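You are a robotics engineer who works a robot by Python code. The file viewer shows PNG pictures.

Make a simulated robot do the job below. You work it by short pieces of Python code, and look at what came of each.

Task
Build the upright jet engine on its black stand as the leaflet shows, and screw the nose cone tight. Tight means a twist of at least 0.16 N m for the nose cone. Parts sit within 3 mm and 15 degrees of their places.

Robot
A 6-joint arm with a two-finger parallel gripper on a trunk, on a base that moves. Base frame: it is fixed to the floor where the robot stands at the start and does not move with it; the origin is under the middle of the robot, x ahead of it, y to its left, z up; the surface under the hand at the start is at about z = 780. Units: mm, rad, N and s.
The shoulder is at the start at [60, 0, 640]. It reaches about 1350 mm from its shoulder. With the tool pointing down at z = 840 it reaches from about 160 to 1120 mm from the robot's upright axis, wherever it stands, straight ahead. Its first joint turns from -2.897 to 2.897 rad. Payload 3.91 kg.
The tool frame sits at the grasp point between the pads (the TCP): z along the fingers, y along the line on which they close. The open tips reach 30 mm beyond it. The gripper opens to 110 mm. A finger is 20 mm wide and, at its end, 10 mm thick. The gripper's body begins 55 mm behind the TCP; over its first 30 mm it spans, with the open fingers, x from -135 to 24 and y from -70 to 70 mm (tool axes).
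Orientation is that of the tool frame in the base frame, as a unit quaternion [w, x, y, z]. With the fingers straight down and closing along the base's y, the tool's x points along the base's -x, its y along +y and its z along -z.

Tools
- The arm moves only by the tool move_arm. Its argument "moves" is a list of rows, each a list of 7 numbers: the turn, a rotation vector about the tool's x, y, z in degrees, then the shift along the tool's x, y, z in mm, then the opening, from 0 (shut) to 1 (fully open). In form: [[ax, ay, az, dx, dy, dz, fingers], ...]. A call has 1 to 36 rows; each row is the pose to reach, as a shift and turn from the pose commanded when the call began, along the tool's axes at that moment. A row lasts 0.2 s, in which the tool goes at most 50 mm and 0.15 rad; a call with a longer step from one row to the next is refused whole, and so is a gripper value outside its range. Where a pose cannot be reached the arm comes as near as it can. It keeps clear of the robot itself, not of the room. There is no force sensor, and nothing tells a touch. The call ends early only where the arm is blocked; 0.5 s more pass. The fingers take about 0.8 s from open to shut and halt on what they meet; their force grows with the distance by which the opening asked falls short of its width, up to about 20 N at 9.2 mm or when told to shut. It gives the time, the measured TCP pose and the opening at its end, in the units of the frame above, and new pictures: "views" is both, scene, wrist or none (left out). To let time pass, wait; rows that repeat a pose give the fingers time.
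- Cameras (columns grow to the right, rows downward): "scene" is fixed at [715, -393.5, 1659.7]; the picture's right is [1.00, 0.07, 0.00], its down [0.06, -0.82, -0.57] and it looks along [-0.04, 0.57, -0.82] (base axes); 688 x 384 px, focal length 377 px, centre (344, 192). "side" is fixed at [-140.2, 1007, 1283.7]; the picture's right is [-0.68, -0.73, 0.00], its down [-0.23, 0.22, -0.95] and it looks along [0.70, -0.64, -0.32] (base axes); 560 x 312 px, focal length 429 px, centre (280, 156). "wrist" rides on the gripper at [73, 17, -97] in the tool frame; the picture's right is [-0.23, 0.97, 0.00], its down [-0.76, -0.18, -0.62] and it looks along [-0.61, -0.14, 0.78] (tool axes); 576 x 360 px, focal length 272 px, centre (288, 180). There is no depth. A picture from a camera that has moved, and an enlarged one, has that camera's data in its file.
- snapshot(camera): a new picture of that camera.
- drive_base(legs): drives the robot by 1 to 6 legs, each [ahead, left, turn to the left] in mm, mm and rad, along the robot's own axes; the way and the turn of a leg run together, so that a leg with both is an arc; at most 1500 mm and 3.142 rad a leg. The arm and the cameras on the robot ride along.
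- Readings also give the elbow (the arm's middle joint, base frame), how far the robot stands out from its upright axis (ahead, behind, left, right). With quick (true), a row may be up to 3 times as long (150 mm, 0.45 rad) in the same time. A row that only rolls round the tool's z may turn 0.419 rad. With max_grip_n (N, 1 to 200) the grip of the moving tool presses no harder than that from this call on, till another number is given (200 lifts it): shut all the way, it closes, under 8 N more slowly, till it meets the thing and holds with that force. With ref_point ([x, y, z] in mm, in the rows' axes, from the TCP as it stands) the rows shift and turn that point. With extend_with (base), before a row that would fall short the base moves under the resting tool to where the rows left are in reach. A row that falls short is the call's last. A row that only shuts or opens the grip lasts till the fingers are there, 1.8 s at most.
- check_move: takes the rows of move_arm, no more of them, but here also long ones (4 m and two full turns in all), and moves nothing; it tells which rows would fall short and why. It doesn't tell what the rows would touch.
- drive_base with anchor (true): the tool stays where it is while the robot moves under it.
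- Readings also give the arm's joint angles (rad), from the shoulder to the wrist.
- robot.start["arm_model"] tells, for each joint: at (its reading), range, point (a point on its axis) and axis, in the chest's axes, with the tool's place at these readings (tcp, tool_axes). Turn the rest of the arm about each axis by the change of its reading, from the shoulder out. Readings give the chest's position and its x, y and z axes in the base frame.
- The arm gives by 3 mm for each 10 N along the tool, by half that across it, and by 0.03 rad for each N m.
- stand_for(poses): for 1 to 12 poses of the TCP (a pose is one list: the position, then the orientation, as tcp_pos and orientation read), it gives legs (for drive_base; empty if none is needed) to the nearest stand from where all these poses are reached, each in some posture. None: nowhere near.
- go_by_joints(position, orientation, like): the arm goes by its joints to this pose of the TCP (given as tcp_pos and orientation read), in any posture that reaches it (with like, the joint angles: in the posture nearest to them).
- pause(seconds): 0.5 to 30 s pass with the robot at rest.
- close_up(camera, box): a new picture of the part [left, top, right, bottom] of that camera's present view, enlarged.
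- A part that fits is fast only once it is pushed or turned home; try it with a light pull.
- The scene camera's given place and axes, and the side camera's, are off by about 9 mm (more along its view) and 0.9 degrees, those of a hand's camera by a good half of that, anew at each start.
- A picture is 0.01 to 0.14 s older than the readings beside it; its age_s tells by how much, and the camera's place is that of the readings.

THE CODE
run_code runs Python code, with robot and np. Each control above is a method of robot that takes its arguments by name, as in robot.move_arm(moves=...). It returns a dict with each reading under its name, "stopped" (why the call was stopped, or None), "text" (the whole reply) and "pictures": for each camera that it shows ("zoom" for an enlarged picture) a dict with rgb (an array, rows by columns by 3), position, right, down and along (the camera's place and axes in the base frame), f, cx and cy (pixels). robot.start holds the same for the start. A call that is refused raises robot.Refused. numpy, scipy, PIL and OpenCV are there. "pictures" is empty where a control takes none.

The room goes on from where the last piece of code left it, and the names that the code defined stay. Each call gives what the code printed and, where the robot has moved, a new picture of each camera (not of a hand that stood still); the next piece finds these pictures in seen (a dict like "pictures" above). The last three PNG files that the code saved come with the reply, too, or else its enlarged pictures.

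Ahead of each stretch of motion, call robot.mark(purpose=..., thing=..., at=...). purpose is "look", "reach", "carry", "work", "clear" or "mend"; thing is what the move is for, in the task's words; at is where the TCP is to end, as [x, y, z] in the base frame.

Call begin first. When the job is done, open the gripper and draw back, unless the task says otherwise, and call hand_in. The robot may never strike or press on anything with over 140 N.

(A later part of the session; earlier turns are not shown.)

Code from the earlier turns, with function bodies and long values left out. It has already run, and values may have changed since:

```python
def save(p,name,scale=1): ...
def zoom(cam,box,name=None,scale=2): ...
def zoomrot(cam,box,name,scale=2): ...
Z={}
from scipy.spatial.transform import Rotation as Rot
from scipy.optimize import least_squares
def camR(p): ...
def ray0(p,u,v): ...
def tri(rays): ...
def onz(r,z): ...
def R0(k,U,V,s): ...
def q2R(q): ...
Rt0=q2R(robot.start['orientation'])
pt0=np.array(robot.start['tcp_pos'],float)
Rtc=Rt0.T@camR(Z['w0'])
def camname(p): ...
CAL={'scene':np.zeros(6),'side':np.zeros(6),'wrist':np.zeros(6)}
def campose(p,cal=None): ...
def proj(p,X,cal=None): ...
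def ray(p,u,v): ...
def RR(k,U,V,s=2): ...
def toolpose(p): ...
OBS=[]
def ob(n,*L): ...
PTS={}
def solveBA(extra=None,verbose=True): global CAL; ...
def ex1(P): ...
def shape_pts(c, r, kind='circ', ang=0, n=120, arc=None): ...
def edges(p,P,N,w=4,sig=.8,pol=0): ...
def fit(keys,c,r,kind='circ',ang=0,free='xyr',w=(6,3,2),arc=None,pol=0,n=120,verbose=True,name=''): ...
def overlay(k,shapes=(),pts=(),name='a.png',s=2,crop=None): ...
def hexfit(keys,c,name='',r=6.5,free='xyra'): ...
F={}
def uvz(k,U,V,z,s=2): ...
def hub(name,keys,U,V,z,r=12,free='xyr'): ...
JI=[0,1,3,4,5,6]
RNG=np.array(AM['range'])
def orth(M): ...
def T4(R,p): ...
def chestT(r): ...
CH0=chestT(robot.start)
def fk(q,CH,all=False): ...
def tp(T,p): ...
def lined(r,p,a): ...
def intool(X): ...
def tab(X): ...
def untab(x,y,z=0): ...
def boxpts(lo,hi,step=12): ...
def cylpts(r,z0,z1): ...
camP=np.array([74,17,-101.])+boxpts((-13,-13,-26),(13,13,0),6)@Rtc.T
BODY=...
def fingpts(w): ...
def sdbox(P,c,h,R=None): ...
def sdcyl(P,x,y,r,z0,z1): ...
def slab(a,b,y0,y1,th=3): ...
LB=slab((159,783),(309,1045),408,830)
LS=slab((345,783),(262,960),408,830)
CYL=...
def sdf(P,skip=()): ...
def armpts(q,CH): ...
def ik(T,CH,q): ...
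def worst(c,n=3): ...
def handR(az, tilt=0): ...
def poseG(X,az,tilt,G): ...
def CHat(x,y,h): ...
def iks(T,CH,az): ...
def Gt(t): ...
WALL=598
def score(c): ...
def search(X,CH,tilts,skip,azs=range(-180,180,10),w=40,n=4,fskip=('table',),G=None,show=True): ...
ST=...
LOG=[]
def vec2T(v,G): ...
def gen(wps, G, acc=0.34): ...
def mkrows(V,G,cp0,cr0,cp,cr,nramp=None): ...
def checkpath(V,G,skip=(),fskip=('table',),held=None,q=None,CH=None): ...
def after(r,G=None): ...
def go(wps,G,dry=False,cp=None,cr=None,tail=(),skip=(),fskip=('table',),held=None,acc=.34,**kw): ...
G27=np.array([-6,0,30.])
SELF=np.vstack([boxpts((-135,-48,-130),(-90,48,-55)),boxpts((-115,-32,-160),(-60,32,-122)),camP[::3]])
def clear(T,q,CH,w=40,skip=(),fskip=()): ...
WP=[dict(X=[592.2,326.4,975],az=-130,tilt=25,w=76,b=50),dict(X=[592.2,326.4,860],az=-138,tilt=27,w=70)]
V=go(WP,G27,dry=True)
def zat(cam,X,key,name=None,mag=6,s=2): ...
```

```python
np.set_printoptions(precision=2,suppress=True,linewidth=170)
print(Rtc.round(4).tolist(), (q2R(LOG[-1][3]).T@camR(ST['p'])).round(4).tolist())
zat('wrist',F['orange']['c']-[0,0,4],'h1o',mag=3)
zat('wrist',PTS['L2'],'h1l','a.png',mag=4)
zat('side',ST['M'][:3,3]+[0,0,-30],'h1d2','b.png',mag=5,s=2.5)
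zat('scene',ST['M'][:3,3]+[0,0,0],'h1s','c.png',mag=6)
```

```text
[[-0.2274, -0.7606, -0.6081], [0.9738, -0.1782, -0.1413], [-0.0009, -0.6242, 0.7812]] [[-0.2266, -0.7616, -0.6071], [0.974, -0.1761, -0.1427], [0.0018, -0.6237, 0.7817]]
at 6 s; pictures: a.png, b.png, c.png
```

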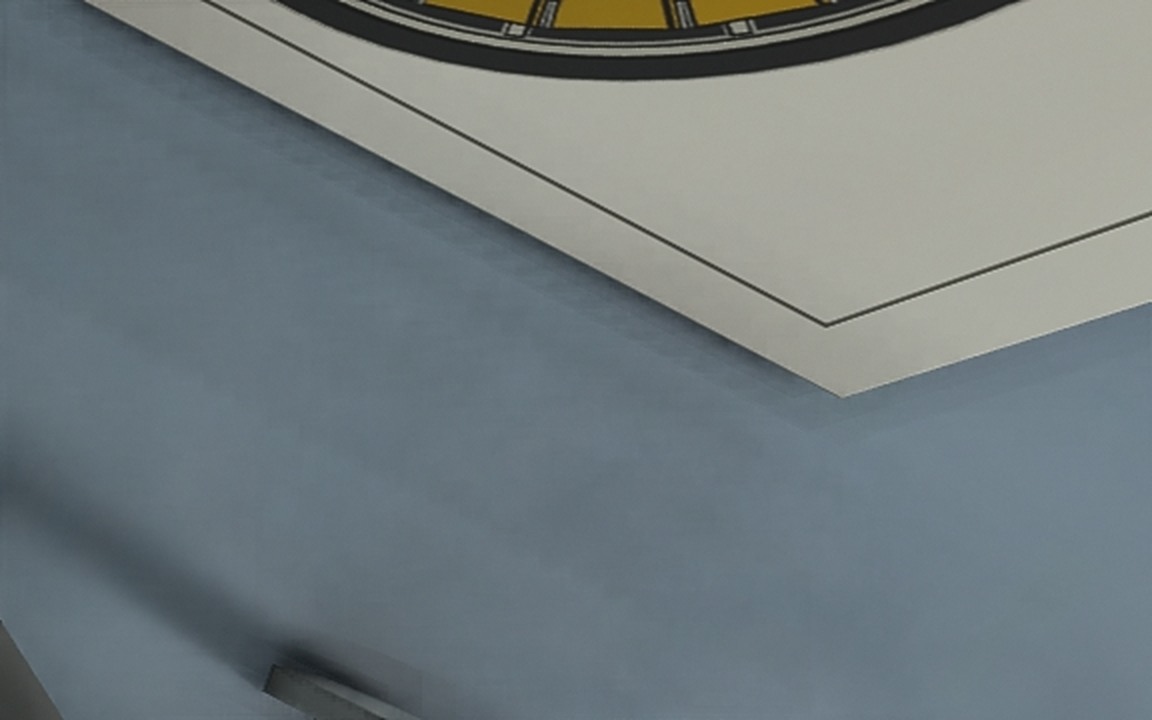

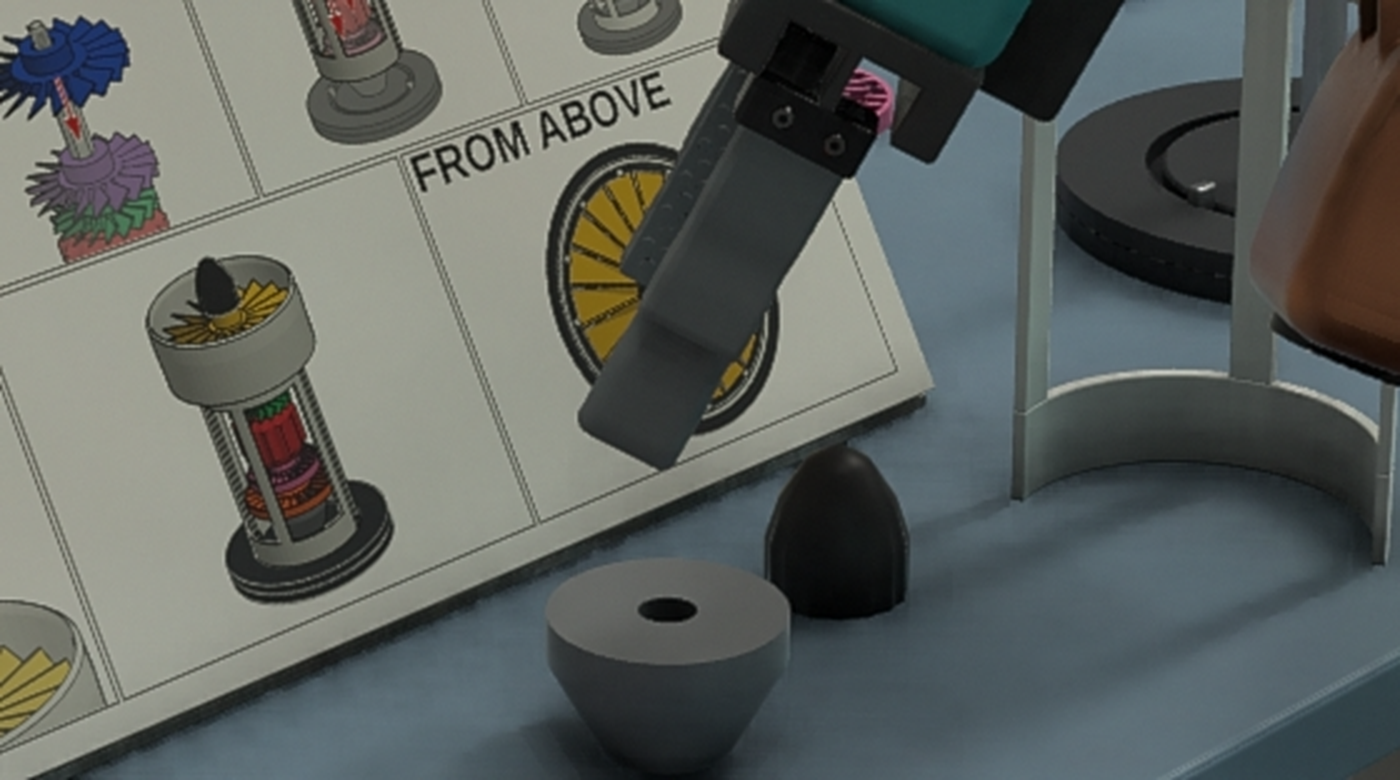

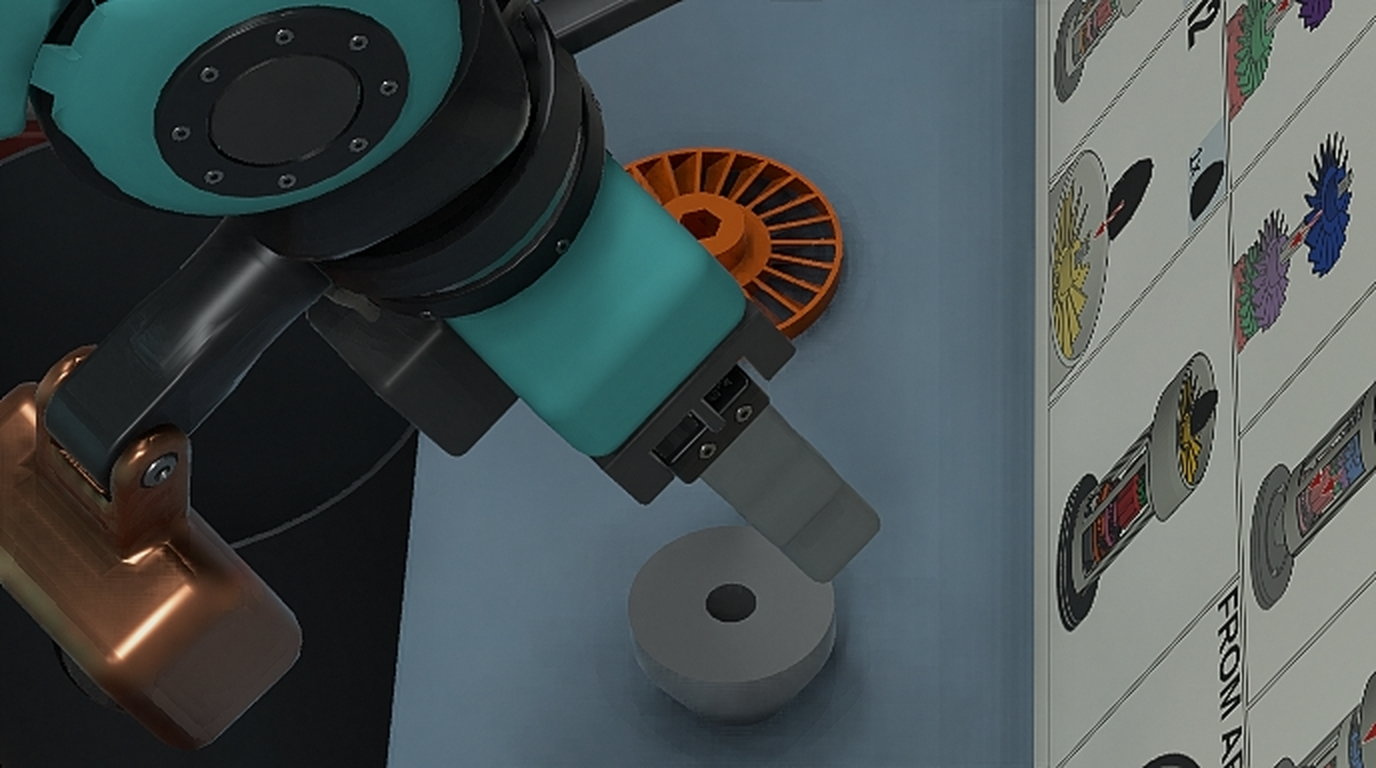

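```python
# nominal hand-eye from the given look direction
al=np.array([-0.6076,-0.142,0.7814]); al/=np.linalg.norm(al); rt=np.array([al[1],-al[0],0]); rt/=np.linalg.norm(rt); Rtc=np.c_[rt,np.cross(al,rt),al]; ptc=np.array([73,17,-97.])
print(Rtc.round(4).tolist())
def dT(d): return T4(Rot.from_rotvec(d[3:]).as_matrix(),d[:3])
STN=[]
def newstation(T,p,r,w):
    R,o=toolpose(p); STN.append(dict(cmd=T.copy(),cam=T4(R,o),rd=T4(q2R(r['orientation']),r['tcp_pos']),T=T.copy(),w=w,pos=np.array(p['position']),epoch=ST.get('epoch',0))); return len(STN)-1
newstation(T4(Rt0,pt0),Z['w0'],robot.start,110); newstation(ST['T'],ST['p'],ST['r'],70)
def stof(p):
    if 'st' not in p: p['st']=[i for i,s in enumerate(STN) if np.linalg.norm(s['pos']-p['position'])<.01][-1]
    return p['st']
def campose(p,cal=None):
    cal=cal or CAL
    if 'cn' not in p: p['cn']=camname(p); p['_R']=camR(p)
    d=cal[p['cn']]
    if p['cn']=='wrist':
        i=stof(p); T=cal.get(('st',i)); T=STN[i]['T'] if T is None else T
        C=T@T4(Rtc,ptc)@dT(d); return C[:3,:3],C[:3,3]
    R=p['_R']; return R@Rot.from_rotvec(d[3:]).as_matrix(), np.array(p['position'],float)+R@d[:3]
TPAR=dict(px=24.,pa=48.,pb=26.,pz=-64.,fx=5.5,fy=17.,fz=-48.,cx=10.,cy=0.,cz=30.)
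def toolpt(n,w,t):
    k,a,b=n
    if k=='pa': return np.array([t['px'],a*t['pa'],t['pz']])
    if k=='pb': return np.array([t['px'],a*t['pb'],t['pz']])
    if k=='fs': return np.array([a*t['fx'],b*(w/2+t['fy']),t['fz']])
    if k=='c': return np.array([a*t['cx'],b*(w/2+t['cy']),t['cz']])
TO2=[(('c',1,-1),0,'w7',628,126,2,4),(('c',-1,-1),0,'w7',805,457,2,4),(('c',1,1),0,'w8',289,158,2,4),(('c',-1,1),0,'w8',280,570,2,12),
(('c',-1,-1),0,'d5',927,590,2.5,3),(('c',1,-1),0,'d5',1013,607,2.5,3),(('c',1,1),0,'d5',487,701,2.5,3),
(('fs',-1,1),0,'d5',334,170,2.5,1.5),(('fs',1,1),0,'d5',383,177,2.5,1.5),(('pa',1,0),0,'d5',596,67,2.5,1.5),(('pb',1,0),0,'d5',701,57,2.5,1.5),(('pb',-1,0),0,'d5',946,33,2.5,1.5),(('pa',-1,0),0,'d5',1041,22,2.5,1.5),
(('fs',1,-1),0,'g1',528,509,2,1.5),(('fs',-1,-1),0,'g1',569,511,2,1.5),
(('pa',-1,0),0,'w0',176,746,2.4,2),(('pb',-1,0),0,'w0',369,722,2.4,2),(('pb',1,0),0,'w0',916,656,2.4,2),(('pa',1,0),0,'w0',1182,625,2.4,2),
(('fs',1,-1),1,'h1d2',783,118,2.5,1.5),(('fs',-1,-1),1,'h1d2',835,145,2.5,1.5),(('fs',1,1),1,'h1s',743,412,2,1.5),(('fs',-1,1),1,'h1s',708,451,2,1.5),
(('c',1,-1),1,'h1g',85,321,2,2.5),(('c',-1,-1),1,'h1g',162,489,2,2.5),(('c',1,1),1,'h1g',909,157,2,2.5),(('c',1,1),1,'h1d2',620,271,2.5,3)]
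ob('L2',('h1l',826,325,2,1.5),('h1d2',896,371,2.5,1.5))
ob('A2f',('h1l',269,678,2,4),('h1d2',1018,499,2.5,2),('w4',909,385.5,2,2))
ob('A1f',('h1d2',1379,564,2.5,2),('w4',620.5,74.5,2,2))
ob('L4',('h1d2',538,522,2.5,2),('h1',785,151,2,2))
CIR={}; COBS=[]
def addcirc(name,key,v=None,**kw):
    # find the circle's edge in one picture, keep the edge points
    if name not in CIR: CIR[name]=np.array([v['x'],v['y'],v['z'],v['r']])
    c=CIR[name]; kw.setdefault('n',48); f=fit([key],kw.pop('c0',c[:3]),c[3],verbose=False,**kw); e,nn,ok=f['E'][key]
    P,N=shape_pts(f['c'],f['r'],'circ',0,kw['n'],kw.get('arc')); ok=ok&(abs(np.sum((proj(Z[key],P)-e)*nn,1))<.6)
    COBS.append((name,key,N[ok],e[ok],nn[ok])); print(name,key,int(ok.sum()),'shift',f['c']-c[:3],'dr',round(f['r']-c[3],2)); return f
for i in (0,1): STN[i]['T']=STN[i]['cam'].copy()
for n,ks in [('grey',['s1','d1','w6']),('orange',['s1','d1']),('green',['s2','d3','w5']),('red',['s2','d3']),('stand',['s5','d3','w1']),('gro',['s5','w1']),('tip',['s5','w1']),('purple2',['s3','d9'])]:
    for k in ks: addcirc(n,k,F[n],w=(2,2) if n=='tip' else (5,3,2),pol=1 if n=='gro' else 0)
addcirc('grey','h1g',c0=uvz('h1g',558,337,810.6),w=(6,3,2)); addcirc('orange','h1o',w=(6,3,2))
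OFF={0:np.zeros(6)}
def BA(verbose=True,free_st=None):
    names=sorted({o[0] for o in OBS}); cn=sorted({c[0] for c in COBS}); tk=list(TPAR); ns=len(STN); ep=sorted(OFF)
    for n in names:
        if n not in PTS: PTS[n]=tri([RR(*o[1:5]) for o in OBS if o[0]==n])[0]
    T0=[s['T'].copy() for s in STN]
    x0=np.concatenate([CAL['scene'],CAL['side'],CAL['wrist'],np.zeros(6*ns)]+[OFF[e] for e in ep]+[[TPAR[k] for k in tk]]+[PTS[n] for n in names]+[CIR[n] for n in cn])
    n6=3+ns+len(ep); xs=np.r_[np.tile([1,1,1,.003,.003,.003],n6),np.ones(len(x0)-6*n6)]
    def un(x):
        cal={'scene':x[:6],'side':x[6:12],'wrist':x[12:18]}
        for i in range(ns): cal[('st',i)]=T0[i]@dT(x[18+6*i:24+6*i])
        j=18+6*ns; off={e:x[j+6*i:j+6*i+6] for i,e in enumerate(ep)}; j+=6*len(ep); t=dict(zip(tk,x[j:j+len(tk)])); j+=len(tk)
        P={n:x[j+3*i:j+3*i+3] for i,n in enumerate(names)}; j+=3*len(names)
        return cal,off,t,P,{n:x[j+4*i:j+4*i+4] for i,n in enumerate(cn)}
    def dif(A,B): return A[:3,3]-B[:3,3],Rot.from_matrix(A[:3,:3]@B[:3,:3].T).as_rotvec()
    def res(x,parts=False):
        cal,off,t,P,C=un(x); cache={}
        def pj(k,X):
            p=Z[k]; ck=(p.get('cn'),p.get('st'))
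            if ck not in cache or ck[0] is None or (ck[0]=='wrist' and ck[1] is None): cache[ck]=campose(p,cal)
            R,o=cache[ck]; c=(X-o)@R; return c[...,:2]/c[...,2:]*p['f']+[p['cx'],p['cy']]
        a=[(pj(k,P[n])*s-.5-[U,V])/sg for n,k,U,V,s,sg in OBS]
        b=[(pj(k,tp(cal[('st',i)],toolpt(n,STN[i]['w'],t)))*s-.5-[U,V])/sg for n,i,k,U,V,s,sg in TO2]
        c=[np.sum((pj(k,C[n][:3]+C[n][3]*N)-e)*nn,1)/.7 for n,k,N,e,nn in COBS]
        d=[np.r_[cal[k][:3]/u,cal[k][3:]/v] for k,u,v in [('scene',9,.01),('side',9,.01),('wrist',3,.006)]]
        for i,s in enumerate(STN):
            T=cal[('st',i)]
            for k in ('cam','rd'): u,v=dif(T,s[k]); d.append(np.r_[u/1.3,v/.0025])
            if i>0 and not s.get('load'):
                u,v=dif(T,s['cmd']); o=off[s['epoch']]; d.append(np.r_[(u-o[:3])/.8,(v-o[3:])/.003])
        for e in ep: d.append(np.r_[off[e][:3]/(2 if e==0 else 20),off[e][3:]/(.002 if e==0 else .02)])
        d.append(np.array([(t['cx']-10)/.3,t['cy']/.3,(t['cz']-30)/.3]+list(ex1(P))[:5]+list((P['A1']-P['A1f'])[:2]/.4)+list((P['A2']-P['A2f'])[:2]/.4)+list((C['tip']-C['stand'])[:2]/.15)+[(C[n][2]-C['green'][2])/.1 for n in ('orange','purple2')]))
        if parts: return a,b,c,d
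        return np.concatenate(a+b+c+d)
    s=least_squares(res,x0,x_scale=xs,loss='soft_l1',f_scale=2,max_nfev=15)
    cal,off,t,P,C=un(s.x)
    for k in ('scene','side','wrist'): CAL[k]=cal[k].copy()
    for i in range(ns): STN[i]['T']=cal[('st',i)]
    OFF.update(off);TPAR.update(t);PTS.update(P);CIR.update(C)
    if verbose:
        for c in ('scene','side','wrist'): print(c,CAL[c][:3],np.degrees(CAL[c][3:]))
        print({k:round(float(v),2) for k,v in t.items()}); print({k:v for k,v in C.items()}); print('off',{e:(o[:3],np.degrees(o[3:])) for e,o in off.items()})
        for i,st in enumerate(STN): print(i,*[(k,dif(st['T'],st[k])[0],np.degrees(dif(st['T'],st[k])[1])) for k in ('cmd','cam','rd')])
        a,b,c,d=res(s.x,True); print('bad pts',[(o[:2],r) for o,r in zip(OBS,a) if abs(r).max()>1.5],'bad tool',[(o[:3],r) for o,r in zip(TO2,b) if abs(r).max()>1.5]); print('circ rms px',[(o[0],o[1],round(float(np.std(r)*.7),2)) for o,r in zip(COBS,c) if np.std(r)*.7>.3]); print(d[-1])
import time; t0=time.time(); BA(); print(time.time()-t0, PTS['A1f'],PTS['A2f'])
overlay('h1d',[tp(STN[1]['T'],BODY[::2]),tp(STN[1]['T'],fingpts(70))],name='a.png',s=2.5)
```

```text
[[-0.2276, -0.7609, -0.6076], [0.9738, -0.1778, -0.142], [0.0, -0.624, 0.7814]]
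grey s1 47 shift [-0.04  0.19  0.  ] dr 0.04
grey d1 48 shift [-0.07  0.51  0.  ] dr 0.13
grey w6 44 shift [-0.01 -0.09  0.  ] dr 0.0
orange s1 46 shift [-0.09 -0.09  0.  ] dr -0.03
orange d1 46 shift [0.11 0.08 0.  ] dr 0.01
green s2 48 shift [-0.06  0.02  0.  ] dr 0.02
green d3 47 shift [-0.13  0.47  0.  ] dr -0.13
green w5 33 shift [ 0.1  -0.06  0.  ] dr -0.01
red s2 45 shift [-0.01 -0.    0.  ] dr 0.01
red d3 42 shift [0.17 0.13 0.  ] dr -0.02
stand s5 29 shift [-0.01 -0.01  0.  ] dr -0.02
stand d3 43 shift [0.11 0.18 0.  ] dr -0.07
stand w1 39 shift [-0.05 -0.08  0.  ] dr -0.12
gro s5 46 shift [-0.02  0.    0.  ] dr 0.01
gro w1 45 shift [-0.01 -0.12  0.  ] dr -0.13
tip s5 48 shift [-0.03 -0.01  0.  ] dr -0.0
tip w1 46 shift [0.09 0.01 0.  ] dr 0.0
purple2 s3 48 shift [-0.13 -0.15  0.  ] dr -0.01
purple2 d9 46 shift [0.29 0.22 0.  ] dr -0.02
grey h1g 48 shift [1.15 3.19 0.04] dr -0.31
orange h1o 43 shift [0.98 1.16 0.  ] dr -0.18
scene [ 1.91  0.34 22.36] [ 0.16 -0.06 -0.05]
side [ 0.2  -3.5   7.12] [-0.2   0.08 -0.44]
wrist [-0.13 -3.05  0.23] [-0.16  0.43 -0.43]
{'px': 23.33, 'pa': 45.76, 'pb': 25.19, 'pz': -64.07, 'fx': 5.51, 'fy': 16.33, 'fz': -48.57, 'cx': 9.69, 'cy': 0.78, 'cz': 29.9}
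{'green': array([ 642.54, -177.36,  794.44,   11.96]), 'grey': array([592.34, 327.08, 810.4 ,  24.9 ]), 'gro': array([698.78,   0.86, 794.5 ,  44.5 ]), 'orange': array([567.52, 469.51, 794.44,  11.97]), 'purple2': array([934.06, 507.76, 794.43,  11.94]), 'red': array([ 757.07, -130.75,  814.35,   19.96]), 'stand': array([698.77,   0.9 , 794.44,  67.67]), 'tip': array([698.73,   0.86, 971.99,   2.95])}
off {0: (array([0.28, 0.14, 1.05]), array([ 0.  ,  0.01, -0.01]))}
0 ('cmd', array([ 0.07,  0.21, -0.35]), array([ 0.07, -0.04,  0.09])) ('cam', array([-1.06, -0.14, -0.86]), array([ 0.03, -0.01,  0.08])) ('rd', array([ 0.07,  0.21, -0.35]), array([ 0.07, -0.04,  0.09]))
1 ('cmd', array([0.48, 0.24, 1.8 ]), array([ 0.01,  0.02, -0.03])) ('cam', array([-0.02, -1.21,  1.54]), array([-0.01,  0.04, -0.05])) ('rd', array([-1.87,  0.3 ,  0.86]), array([0.07, 0.04, 0.04]))
bad pts [] bad tool [((('c', 1, -1), 1, 'h1g'), array([ 1.64, -0.73])), ((('c', 1, 1), 1, 'h1g'), array([-1.61, -0.37]))]
circ rms px []
[-1.04  2.58 -0.33 -0.29  0.27 -0.01  0.09 -0.32  0.3   0.16  0.3   0.43 -0.26 -0.27  0.03 -0.12]
3.9581007957458496 [550.32 151.79 780.68] [627.43 186.51 780.69]
at 6 s; pictures: a.png
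```

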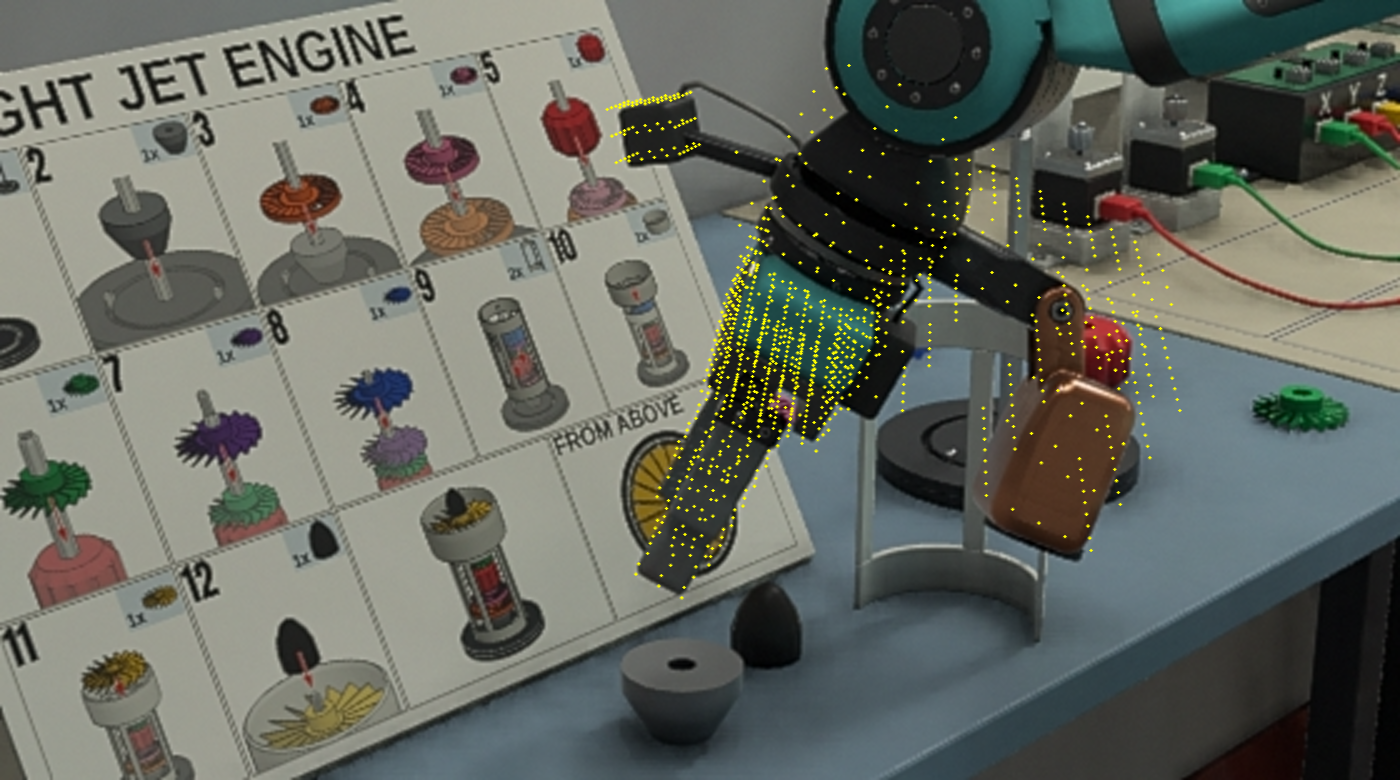

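```python
BODY=np.vstack([BODY,boxpts((-135,-20,-55),(-98,20,-51))])
_after=after
def after(r,G=None):
    ST['q']=np.array(r['joint angles']); ST['r']=r; ST['gw']=r['grip_width']
    p=r['pictures'].get('wrist') or robot.snapshot(camera='wrist')['pictures']['wrist']; ST['p']=p
    i=newstation(ST['T'],p,r,ST['w']); p['st']=i; s=STN[i]; s['T']=ST['des'].copy(); ST['M']=s['T']; ST['i']=i; Z['p%d'%i]=p
    print('station',i,'t',r['t'],'stopped',r['stopped'],'tcp',r['tcp_pos'],'grip',r['grip_width'],'q',ST['q'])
    for k in ('cam','rd'): print('  ',k,'- des',s[k][:3,3]-ST['des'][:3,3],np.degrees(Rot.from_matrix(s[k][:3,:3]@ST['des'][:3,:3].T).as_rotvec()),end='')
    print()
def stof(p):
    if 'st' not in p: p['st']=[i for i,s in enumerate(STN) if np.linalg.norm(s['pos']-p['position'])<.01][-1]
    return p['st']
def mark(purpose,thing,X,az=None,tilt=None,G=(0,0,0)):
    T=poseG(X,ST['az'] if az is None else az,ST['tilt'] if tilt is None else tilt,G); robot.mark(purpose=purpose,thing=thing,at=[round(float(x),1) for x in T[:3,3]])
X=np.r_[CIR['grey'][:2],804.3]
mark('reach','grey tail cone',X,G=G27)
r=go([dict(X=X,w=62,v=.5)],G27,cp=[-.4,-.2,-1.6],tail=[0],max_grip_n=14)
zat('wrist',CIR['grey'][:3],'g2w','a.png',mag=3)
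zat('side',CIR['grey'][:3]+[0,0,15],'g2d','b.png',mag=6,s=2.5)
zat('scene',CIR['grey'][:3]+[0,0,15],'g2s','c.png',mag=6)
```

```text
station 2 t 8.9 stopped None tcp [587.0, 321.9, 833.1] grip 0.0 q [-0.52 -0.05  0.    2.11  0.17  0.62  2.81]
   cam - des [ 0.25  0.92 -0.53] [ 0.11 -0.01  0.09]   rd - des [ 0.8   0.36 -0.65] [ 0.01  0.12 -0.04]
at 9 s; pictures: scene, wrist, side, a.png, b.png, c.png
```

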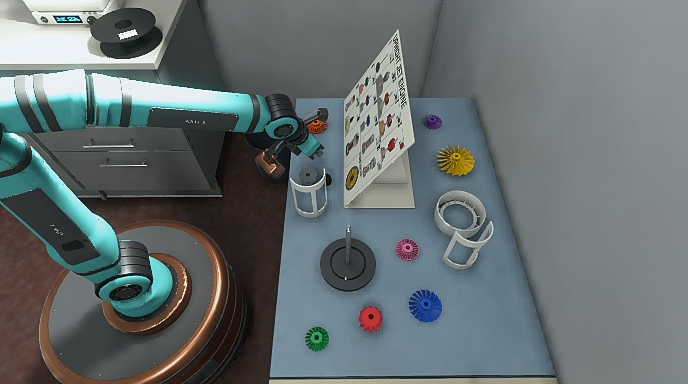

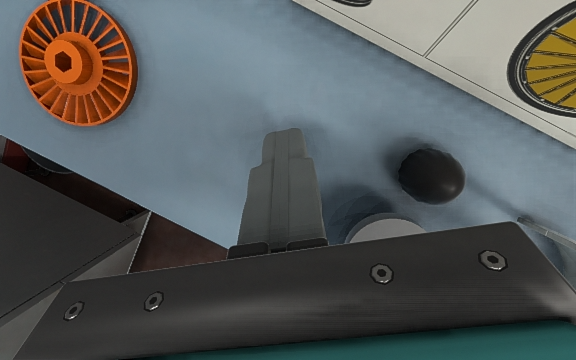

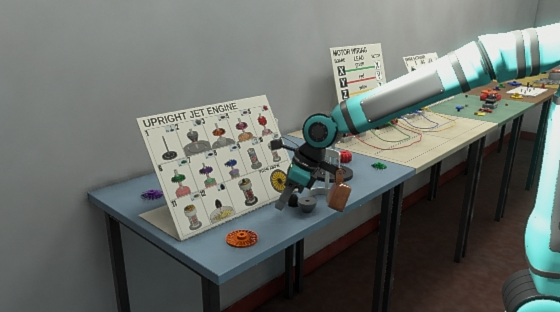

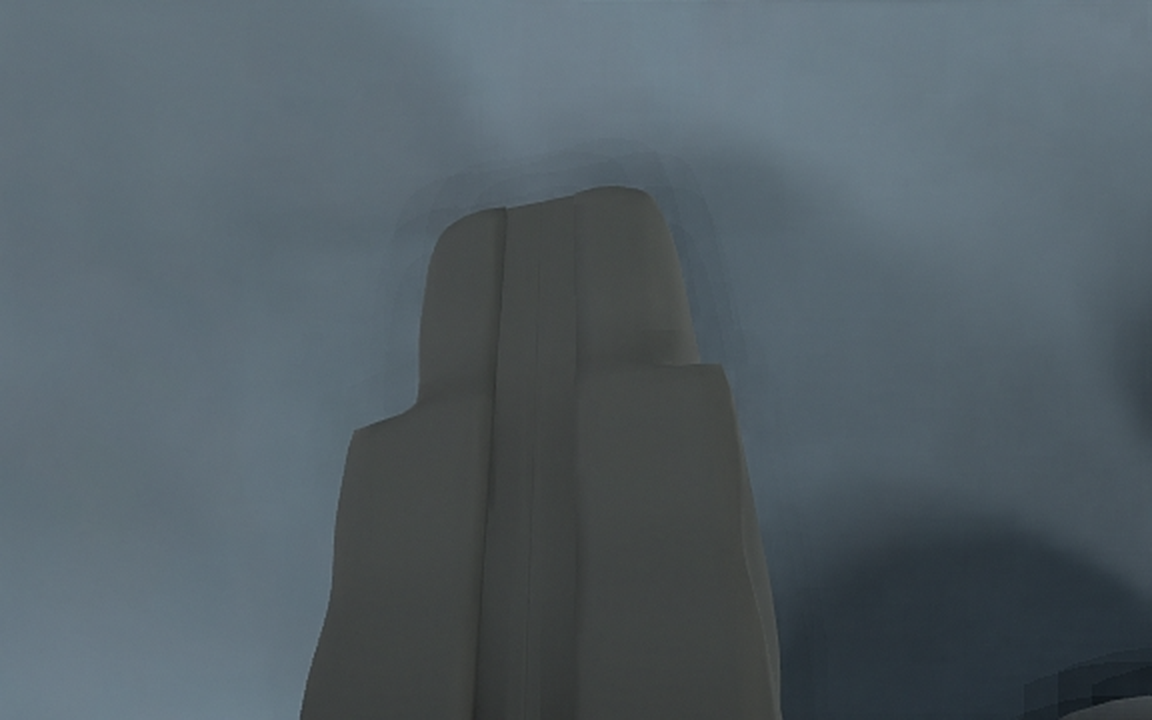

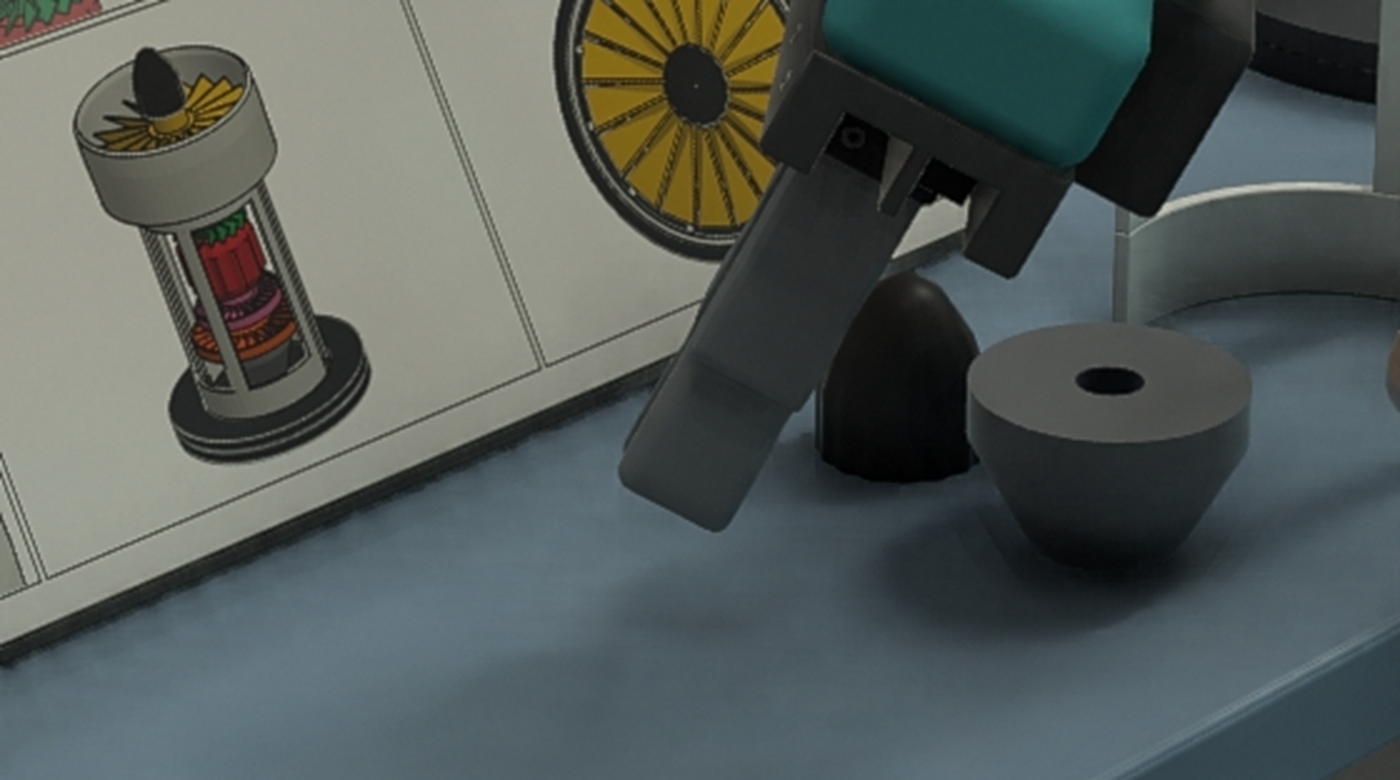

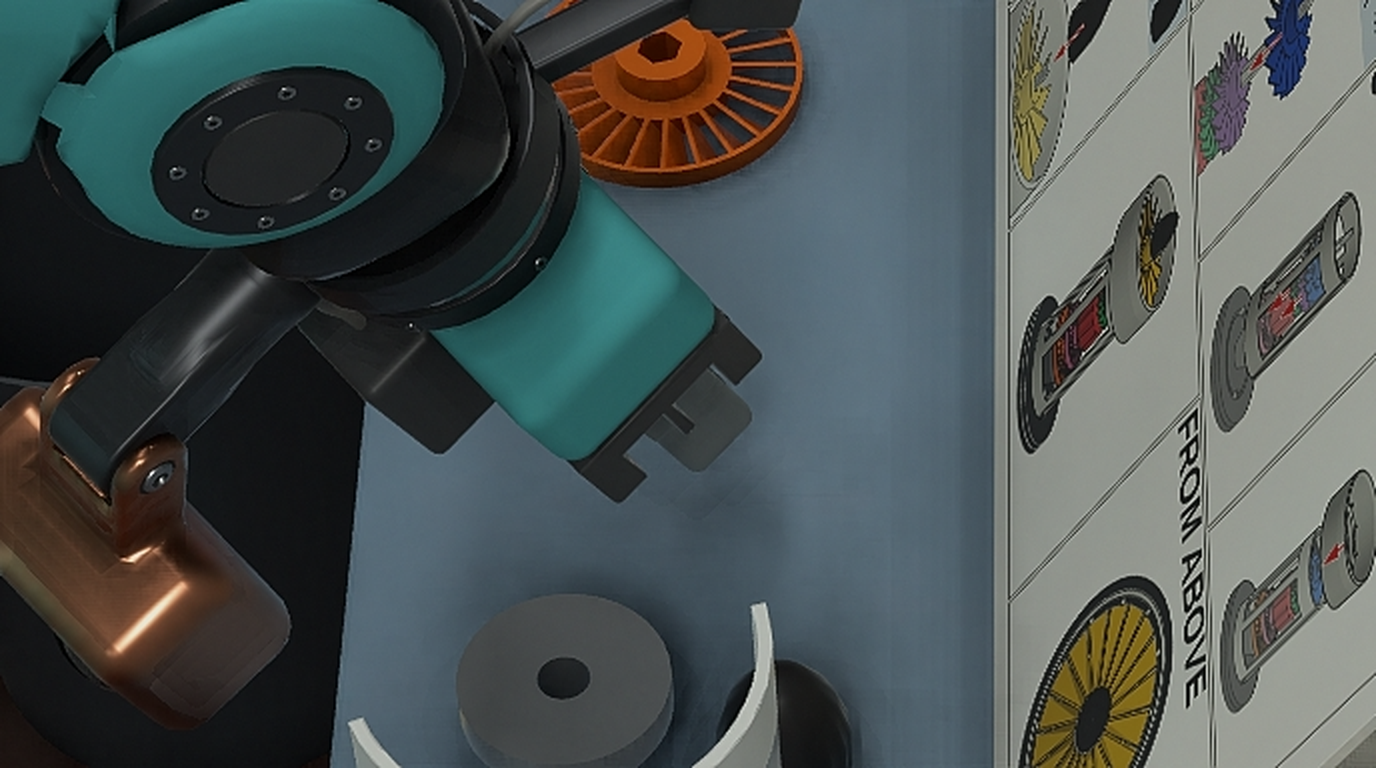

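```python
X=tri([RR('g2d',1110,381,2.5),RR('g2s',564,678,2)]); print(X)
F['grey']=fit(['g2d','g2s'],X[0],24.9,free='xyzr',name='grey')
zat('wrist',F['orange']['c']-[0,0,4],'g2o',mag=3)
addcirc('orange','g2o',w=(8,4,2))
TO2+=[(('fs',1,-1),2,'g2d',852,136,2.5,2.5)]
ob('L4',('g2d',542,368,2.5,2))
zat('wrist',PTS['L4'],'g2l','a.png',mag=4)
overlay('g2d',[tp(STN[2]['T'],fingpts(0))],name='b.png',s=2.5)
zat('scene',[590,190,850],'g2A','c.png',mag=5)
```

```text
(array([571.27, 248.66, 810.31]), [np.float64(0.08120171182339575), np.float64(0.08120171182349778)])
grey circ {'x': 571.16, 'y': 248.78, 'z': 810.37, 'r': 24.92, 'a': 0.0} inl 215 / 226 med 0.12
orange g2o 47 shift [1.05 0.09 0.  ] dr -0.02
at 9 s; pictures: a.png, b.png, c.png
```

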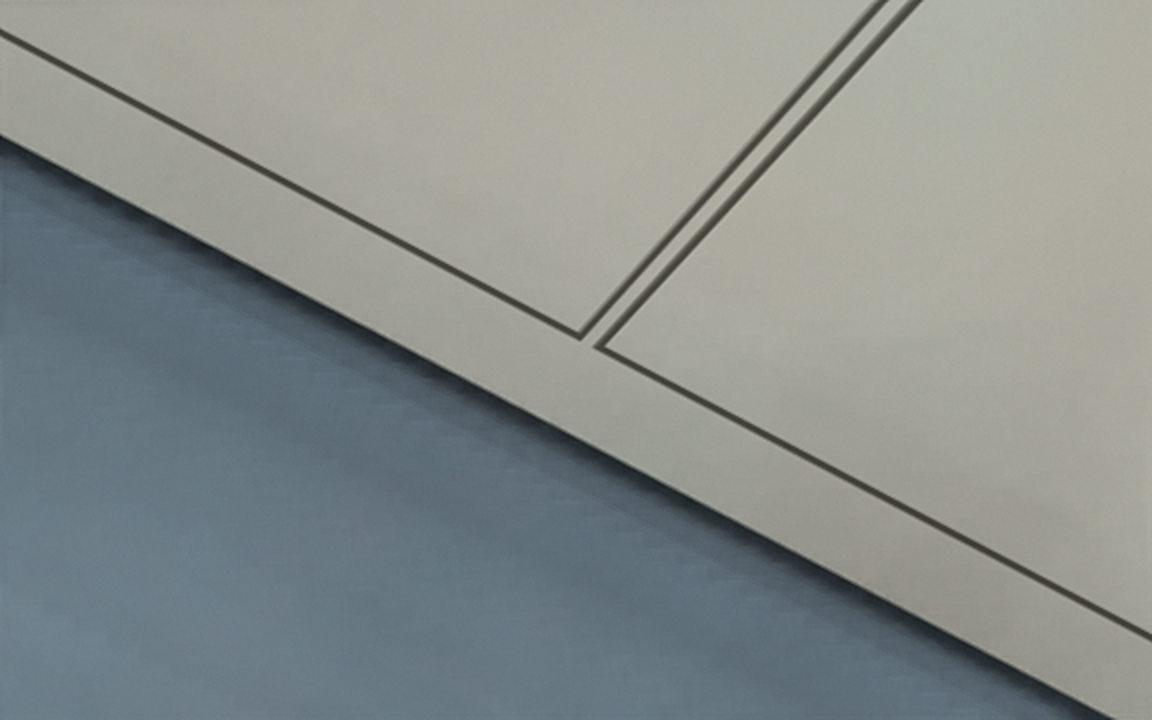

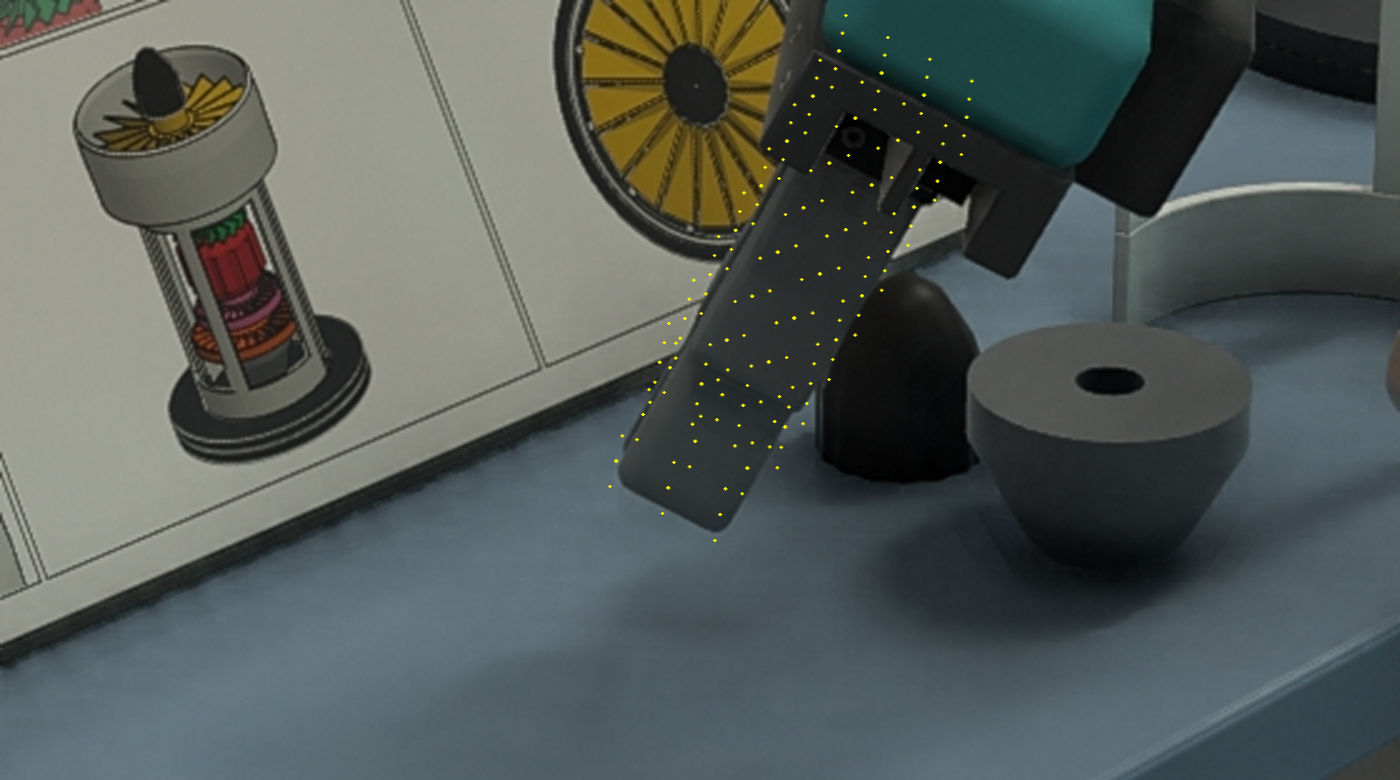

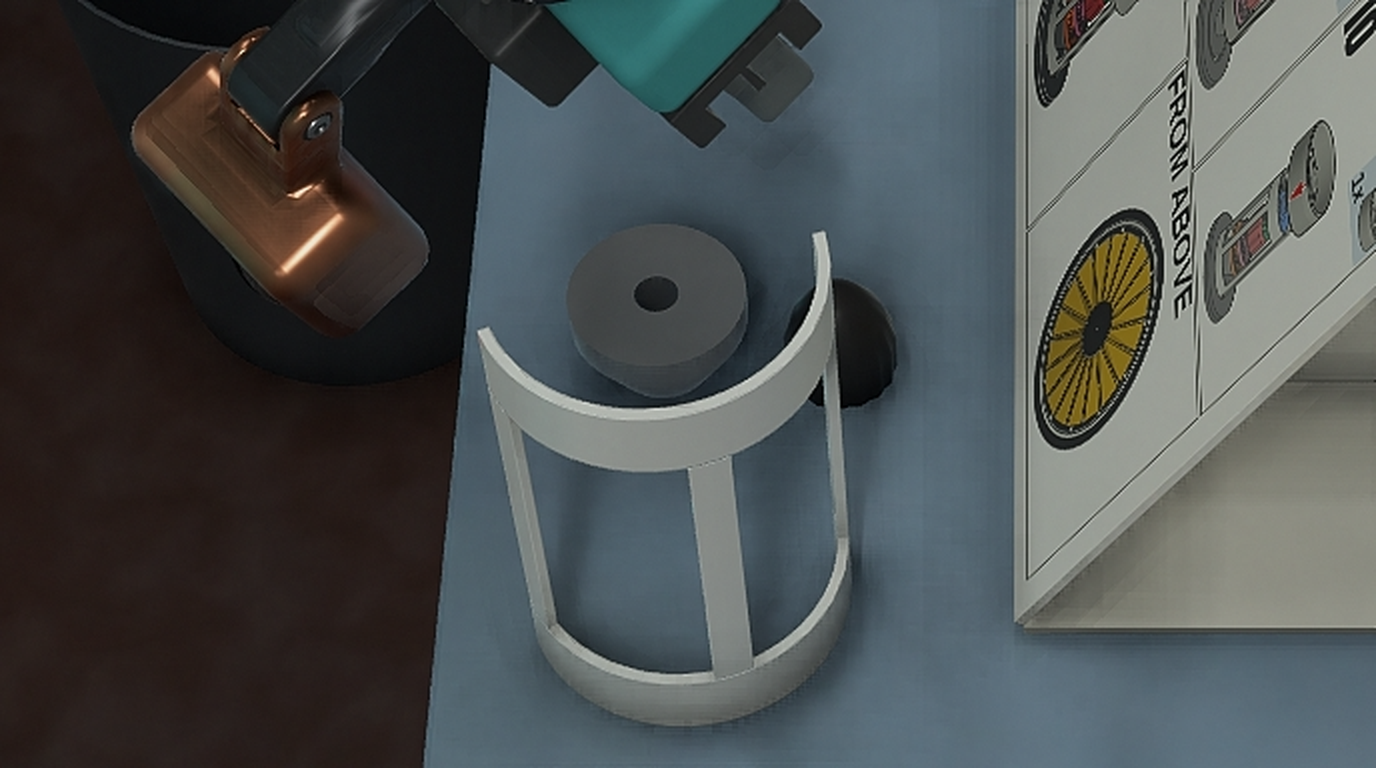

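```python
ob('L4',('g2l',590,342,2,2))
COBS[:]=[(('grey0',)+c[1:]) if c[0]=='grey' else c for c in COBS]; CIR['grey0']=CIR.pop('grey')
addcirc('grey','g2d',F['grey']); addcirc('grey','g2s')
BA()
# casing halves as half rings
def halfring(name,keys,e1,e2,z):
    m=(e1+e2)/2; t=(e2-e1)/np.linalg.norm(e2-e1); nrm=np.array([t[1],-t[0],0]); a=np.degrees(np.arctan2(nrm[1],nrm[0]))
    o=fit(keys,[*(m-2*nrm)[:2],z],44,free='xyr',arc=(a-80,a+80),w=(2,1.5),pol=-1,name=name+' outer'); i=fit(keys,[*(m-2*nrm)[:2],z],40.7,free='xyr',arc=(a-80,a+80),w=(2,1.5),pol=1,name=name+' inner'); print('mid',m,'az',a); return o,i,a
oA,iA,aA=halfring('A',['s4','w4'],PTS['A1'],PTS['A2'],PTS['A1'][2])
oB,iB,aB=halfring('B',['s7'],uvz('s7',678,230,PTS['A1'][2]),uvz('s7',1094,110,PTS['A1'][2]),PTS['A1'][2])
HALF={'A':(oA['x'],oA['y'],aA,780,921),'B':(oB['x'],oB['y'],aB,780,921)}; CYL.pop('A');CYL.pop('B')
def sdhalf(P,x,y,a,z0,z1):
    d=P[:,:2]-[x,y]; th=(np.arctan2(d[:,1],d[:,0])-np.radians(a)+np.pi)%(2*np.pi)-np.pi; th=np.clip(th,-1.54,1.54)+np.radians(a)
    dr=np.linalg.norm(d-42.4*np.c_[np.cos(th),np.sin(th)],axis=1)-1.7; q=np.c_[dr,abs(P[:,2]-(z0+z1)/2)-(z1-z0)/2]; return np.linalg.norm(np.maximum(q,0),axis=1)+np.minimum(q.max(1),0)
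def sdf(P,skip=()):
    Q=tab(P); D={'table':sdbox(Q,np.array([298,0,745]),np.array([298,850,35.6])),'wall':WALL-Q[:,0],'leaflet':np.minimum(sdbox(Q,*LB),sdbox(Q,*LS))}
    for k,c in CYL.items(): D[k]=sdcyl(P,*c)
    for k,c in HALF.items(): D[k]=sdhalf(P,*c)
    return {k:v for k,v in D.items() if k not in skip}
CYL['grey']=(CIR['grey'][0],CIR['grey'][1],25,780,810.5)
G2=np.array([-2,0,30.])
for az in (-148,-144,-140,-135):
    T=poseG([*CIR['grey'][:2],802.5],az,27,G2); q,ok=ik(T,CH0,ST['q']); print(az,q,worst(clear(T,q,CH0,62,skip=('grey',),fskip=('table',)),4))
```

```text
grey g2d 44 shift [0.04 0.01 0.  ] dr 0.04
grey g2s 38 shift [-0.    0.02  0.  ] dr -0.03
scene [ 2.33  1.57 17.42] [ 0.16 -0.02  0.01]
side [-2.05 -3.07  1.71] [-0.19  0.16 -0.41]
wrist [-0.07 -2.97 -0.44] [-0.16  0.41 -0.4 ]
{'px': 23.36, 'pa': 46.13, 'pb': 25.33, 'pz': -64.45, 'fx': 5.55, 'fy': 16.77, 'fz': -48.9, 'cx': 9.71, 'cy': 1.02, 'cz': 29.94}
{'green': array([ 642.98, -179.82,  793.13,   12.03]), 'grey': array([571.76, 248.86, 809.15,  25.04]), 'grey0': array([593.15, 327.54, 809.17,  25.04]), 'gro': array([699.77,  -0.66, 793.17,  44.75]), 'orange': array([568.37, 470.83, 793.13,  12.04]), 'purple2': array([937.02, 508.77, 793.12,  12.01]), 'red': array([ 758.22, -133.1 ,  813.15,   20.07]), 'stand': array([699.77,  -0.63, 793.12,  68.05]), 'tip': array([699.74,  -0.68, 971.64,   2.97])}
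off {0: (array([0.81, 0.47, 0.86]), array([ 0.  ,  0.01, -0.01]))}
0 ('cmd', array([0.81, 0.71, 0.05]), array([ 0.06, -0.05,  0.05])) ('cam', array([-0.32,  0.36, -0.47]), array([ 0.02, -0.02,  0.04])) ('rd', array([0.81, 0.71, 0.05]), array([ 0.06, -0.05,  0.05]))
1 ('cmd', array([1.27, 0.71, 1.07]), array([ 0.  , -0.02, -0.07])) ('cam', array([ 0.77, -0.74,  0.8 ]), array([-0.02, -0.  , -0.09])) ('rd', array([-1.08,  0.77,  0.13]), array([0.06, 0.  , 0.  ]))
2 ('cmd', array([0.49, 0.31, 0.79]), array([0.01, 0.05, 0.03])) ('cam', array([-0.16, -0.81, -0.28]), array([-0.1 ,  0.06, -0.07])) ('rd', array([-0.71, -0.25, -0.15]), array([ 0.  , -0.08,  0.07]))
bad pts [] bad tool []
circ rms px []
[-0.96  3.39 -0.18 -0.28  0.27 -0.02  0.09 -0.33  0.31  0.13  0.32  0.38 -0.19 -0.35  0.05 -0.08]
A outer circ {'x': 588.48, 'y': 170.89, 'z': 920.11, 'r': 43.95, 'a': 0.0} inl 239 / 240 med 0.24
A inner circ {'x': 588.31, 'y': 171.17, 'z': 920.11, 'r': 41.03, 'a': 0.0} inl 239 / 240 med 0.09
mid [589.57 168.87 920.1 ] az -65.76315580445323
B outer circ {'x': 971.72, 'y': 50.25, 'z': 920.11, 'r': 44.22, 'a': 0.0} inl 120 / 120 med 0.13
B inner circ {'x': 971.97, 'y': 50.13, 'z': 920.11, 'r': 40.94, 'a': 0.0} inl 120 / 120 med 0.16
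mid [973.1   47.63 920.11] az -68.82754622311225
-148 [-0.43 -0.14  0.    2.21  0.1   0.61  2.94] [('hand-A', 7), ('fing-nose', 16), ('fing-A', 30), ('self', 46)]
-144 [-0.41 -0.14  0.    2.21  0.17  0.62  2.81] [('hand-A', 6), ('fing-nose', 13), ('fing-A', 31), ('self', 46)]
-140 [-0.4  -0.14  0.    2.21  0.23  0.63  2.69] [('hand-A', 1), ('fing-nose', 11), ('fing-A', 32), ('self', 46)]
-135 [-0.38 -0.13  0.    2.2   0.3   0.66  2.54] [('hand-A', 1), ('fing-nose', 9), ('fing-A', 35), ('self', 46)]
at 9 s; pictures: none, as the robot has not moved
```

```python
ZT=779.2
for tilt in (0,15,19,21,23,25):
  for az in (-149,-144,-138):
    T=poseG([*CIR['grey'][:2],801.5],az,tilt,[3,0,30]); q,ok=ik(T,CH0,ST['q']); c=clear(T,q,CH0,62,skip=('grey',),fskip=('table',))
    d=sdhalf(tp(T,BODY),*HALF['A']); print(tilt,az,q[6].round(2),worst(c,2),BODY[d.argmin()])
```

```text
0 -149 3.05 [('hand-A', 18), ('fing-nose', 18)] [ 18.  62. -74.]
0 -144 2.97 [('fing-nose', 16), ('hand-A', 19)] [ 12.  62. -74.]
0 -138 2.86 [('fing-nose', 12), ('hand-A', 14)] [-90.    48.   -87.14]
15 -149 3.02 [('hand-A', 13), ('fing-nose', 20)] [ -27.   58. -102.]
15 -144 2.91 [('hand-A', 12), ('fing-nose', 17)] [ -27.   58. -102.]
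15 -138 2.77 [('fing-nose', 14), ('hand-A', 16)] [ -27.   58. -102.]
19 -149 3.01 [('hand-A', 11), ('fing-nose', 20)] [-24.  62. -74.]
19 -144 2.88 [('hand-A', 6), ('fing-nose', 17)] [ -27.   58. -102.]
19 -138 2.73 [('hand-A', 7), ('fing-nose', 14)] [ -27.   58. -102.]
21 -149 3.0 [('hand-A', 10), ('fing-nose', 20)] [-24.  62. -74.]
21 -144 2.87 [('hand-A', 6), ('fing-nose', 18)] [-27.  58. -95.]
21 -138 2.71 [('hand-A', 4), ('fing-nose', 14)] [ -27.   58. -102.]
23 -149 2.99 [('hand-A', 8), ('fing-nose', 20)] [-24.  62. -74.]
23 -144 2.85 [('hand-A', 6), ('fing-nose', 18)] [-27.  58. -88.]
23 -138 2.68 [('hand-A', 0), ('fing-nose', 14)] [ -27.   58. -102.]
25 -149 2.98 [('hand-A', 8), ('fing-nose', 21)] [-24.  62. -74.]
25 -144 2.83 [('hand-A', 5), ('fing-nose', 18)] [-24.  62. -74.]
25 -138 2.65 [('hand-A', -1), ('fing-nose', 15)] [-27.  58. -95.]
at 9 s; pictures: none, as the robot has not moved
```

```python
def ray_tool(k,U,V,s,i):
    o,d=RR(k,U,V,s); Ti=np.linalg.inv(STN[i]['T']); return tp(Ti,o),Ti[:3,:3]@d
for U,V in [(152,676),(1238,533)]:
    o,d=ray_tool('w0',U,V,2.4,0); print(o+d*(23.4-o[0])/d[0])
for U,V,k in [(545,135,'d5'),(1078,75,'d5'),(650,410,'g2'),(900,385,'g2'),(901,320,'g2')]:
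    o,d=ray_tool(k,U,V,2.5,0); print(o+d*(23.4-o[0])/d[0])
```

```text
[ 23.4 -55.5 -55.7]
[ 23.4   54.98 -56.51]
[ 23.4   55.99 -55.46]
[ 23.4  -54.36 -55.92]
[ 23.4   56.46 -74.98]
[ 23.4  -52.13 -75.89]
[ 23.4  -51.9  -96.55]
at 9 s; pictures: none, as the robot has not moved
```

```python
BODY=np.vstack([boxpts((-24,-56.5,-75),(24,56.5,-55),5),boxpts((-26,-55,-102),(26,55,-75),6),boxpts((-50,-25,-114),(-27,25,-62),8),cylpts(37,-170,-100),
  boxpts((-135,-48,-130),(-90,48,-55),9),boxpts((-135,-20,-55),(-98,20,-51)),boxpts((-115,-32,-160),(-30,32,-122)),camP,np.linspace((35,8,-128),(70,16,-115),6)])
CYL.update(stand=(699.8,-.6,68,779,793.2),shaft=(699.8,-.6,5.8,793,971.7),grey=(571.8,248.9,25,779,809.2),orange=(568.4,470.8,37,779,793.2),red=(758.2,-133.1,27,779,813.2),green=(643,-179.8,26,779,793.2),nose=(622.3,248.6,16,779,816))
G0=np.array([0,0,30.]); c=CIR['grey']
WP=[dict(X=[590,318,842],w=50,az=-140,b=25,v=.7),dict(X=[c[0],c[1],836],az=-147,tilt=24,w=63,b=22,v=.7),dict(X=[c[0],c[1],801],v=.3)]
V=gen(WP,G0); checkpath(V,G0); print(V.round(0))
```

```text
7 rows; least clearance [('fing-grey', 6, 6), ('hand-A', 12, 5), ('fing-nose', 17, 5), ('fing-A', 31, 5), ('self', 41, 3), ('hand-grey', 47, 0)] end q [-0.43 -0.13  0.    2.19  0.1   0.67  2.93]
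[[ 595.  328.  814. -138.   27.   11.]
 [ 592.  323.  829. -139.   27.   32.]
 [ 586.  301.  840. -142.   26.   53.]
 [ 578.  271.  838. -145.   25.   59.]
 [ 572.  251.  826. -147.   24.   63.]
 [ 572.  249.  811. -147.   24.   63.]
 [ 572.  249.  801. -147.   24.   63.]]
at 9 s; pictures: none, as the robot has not moved
```

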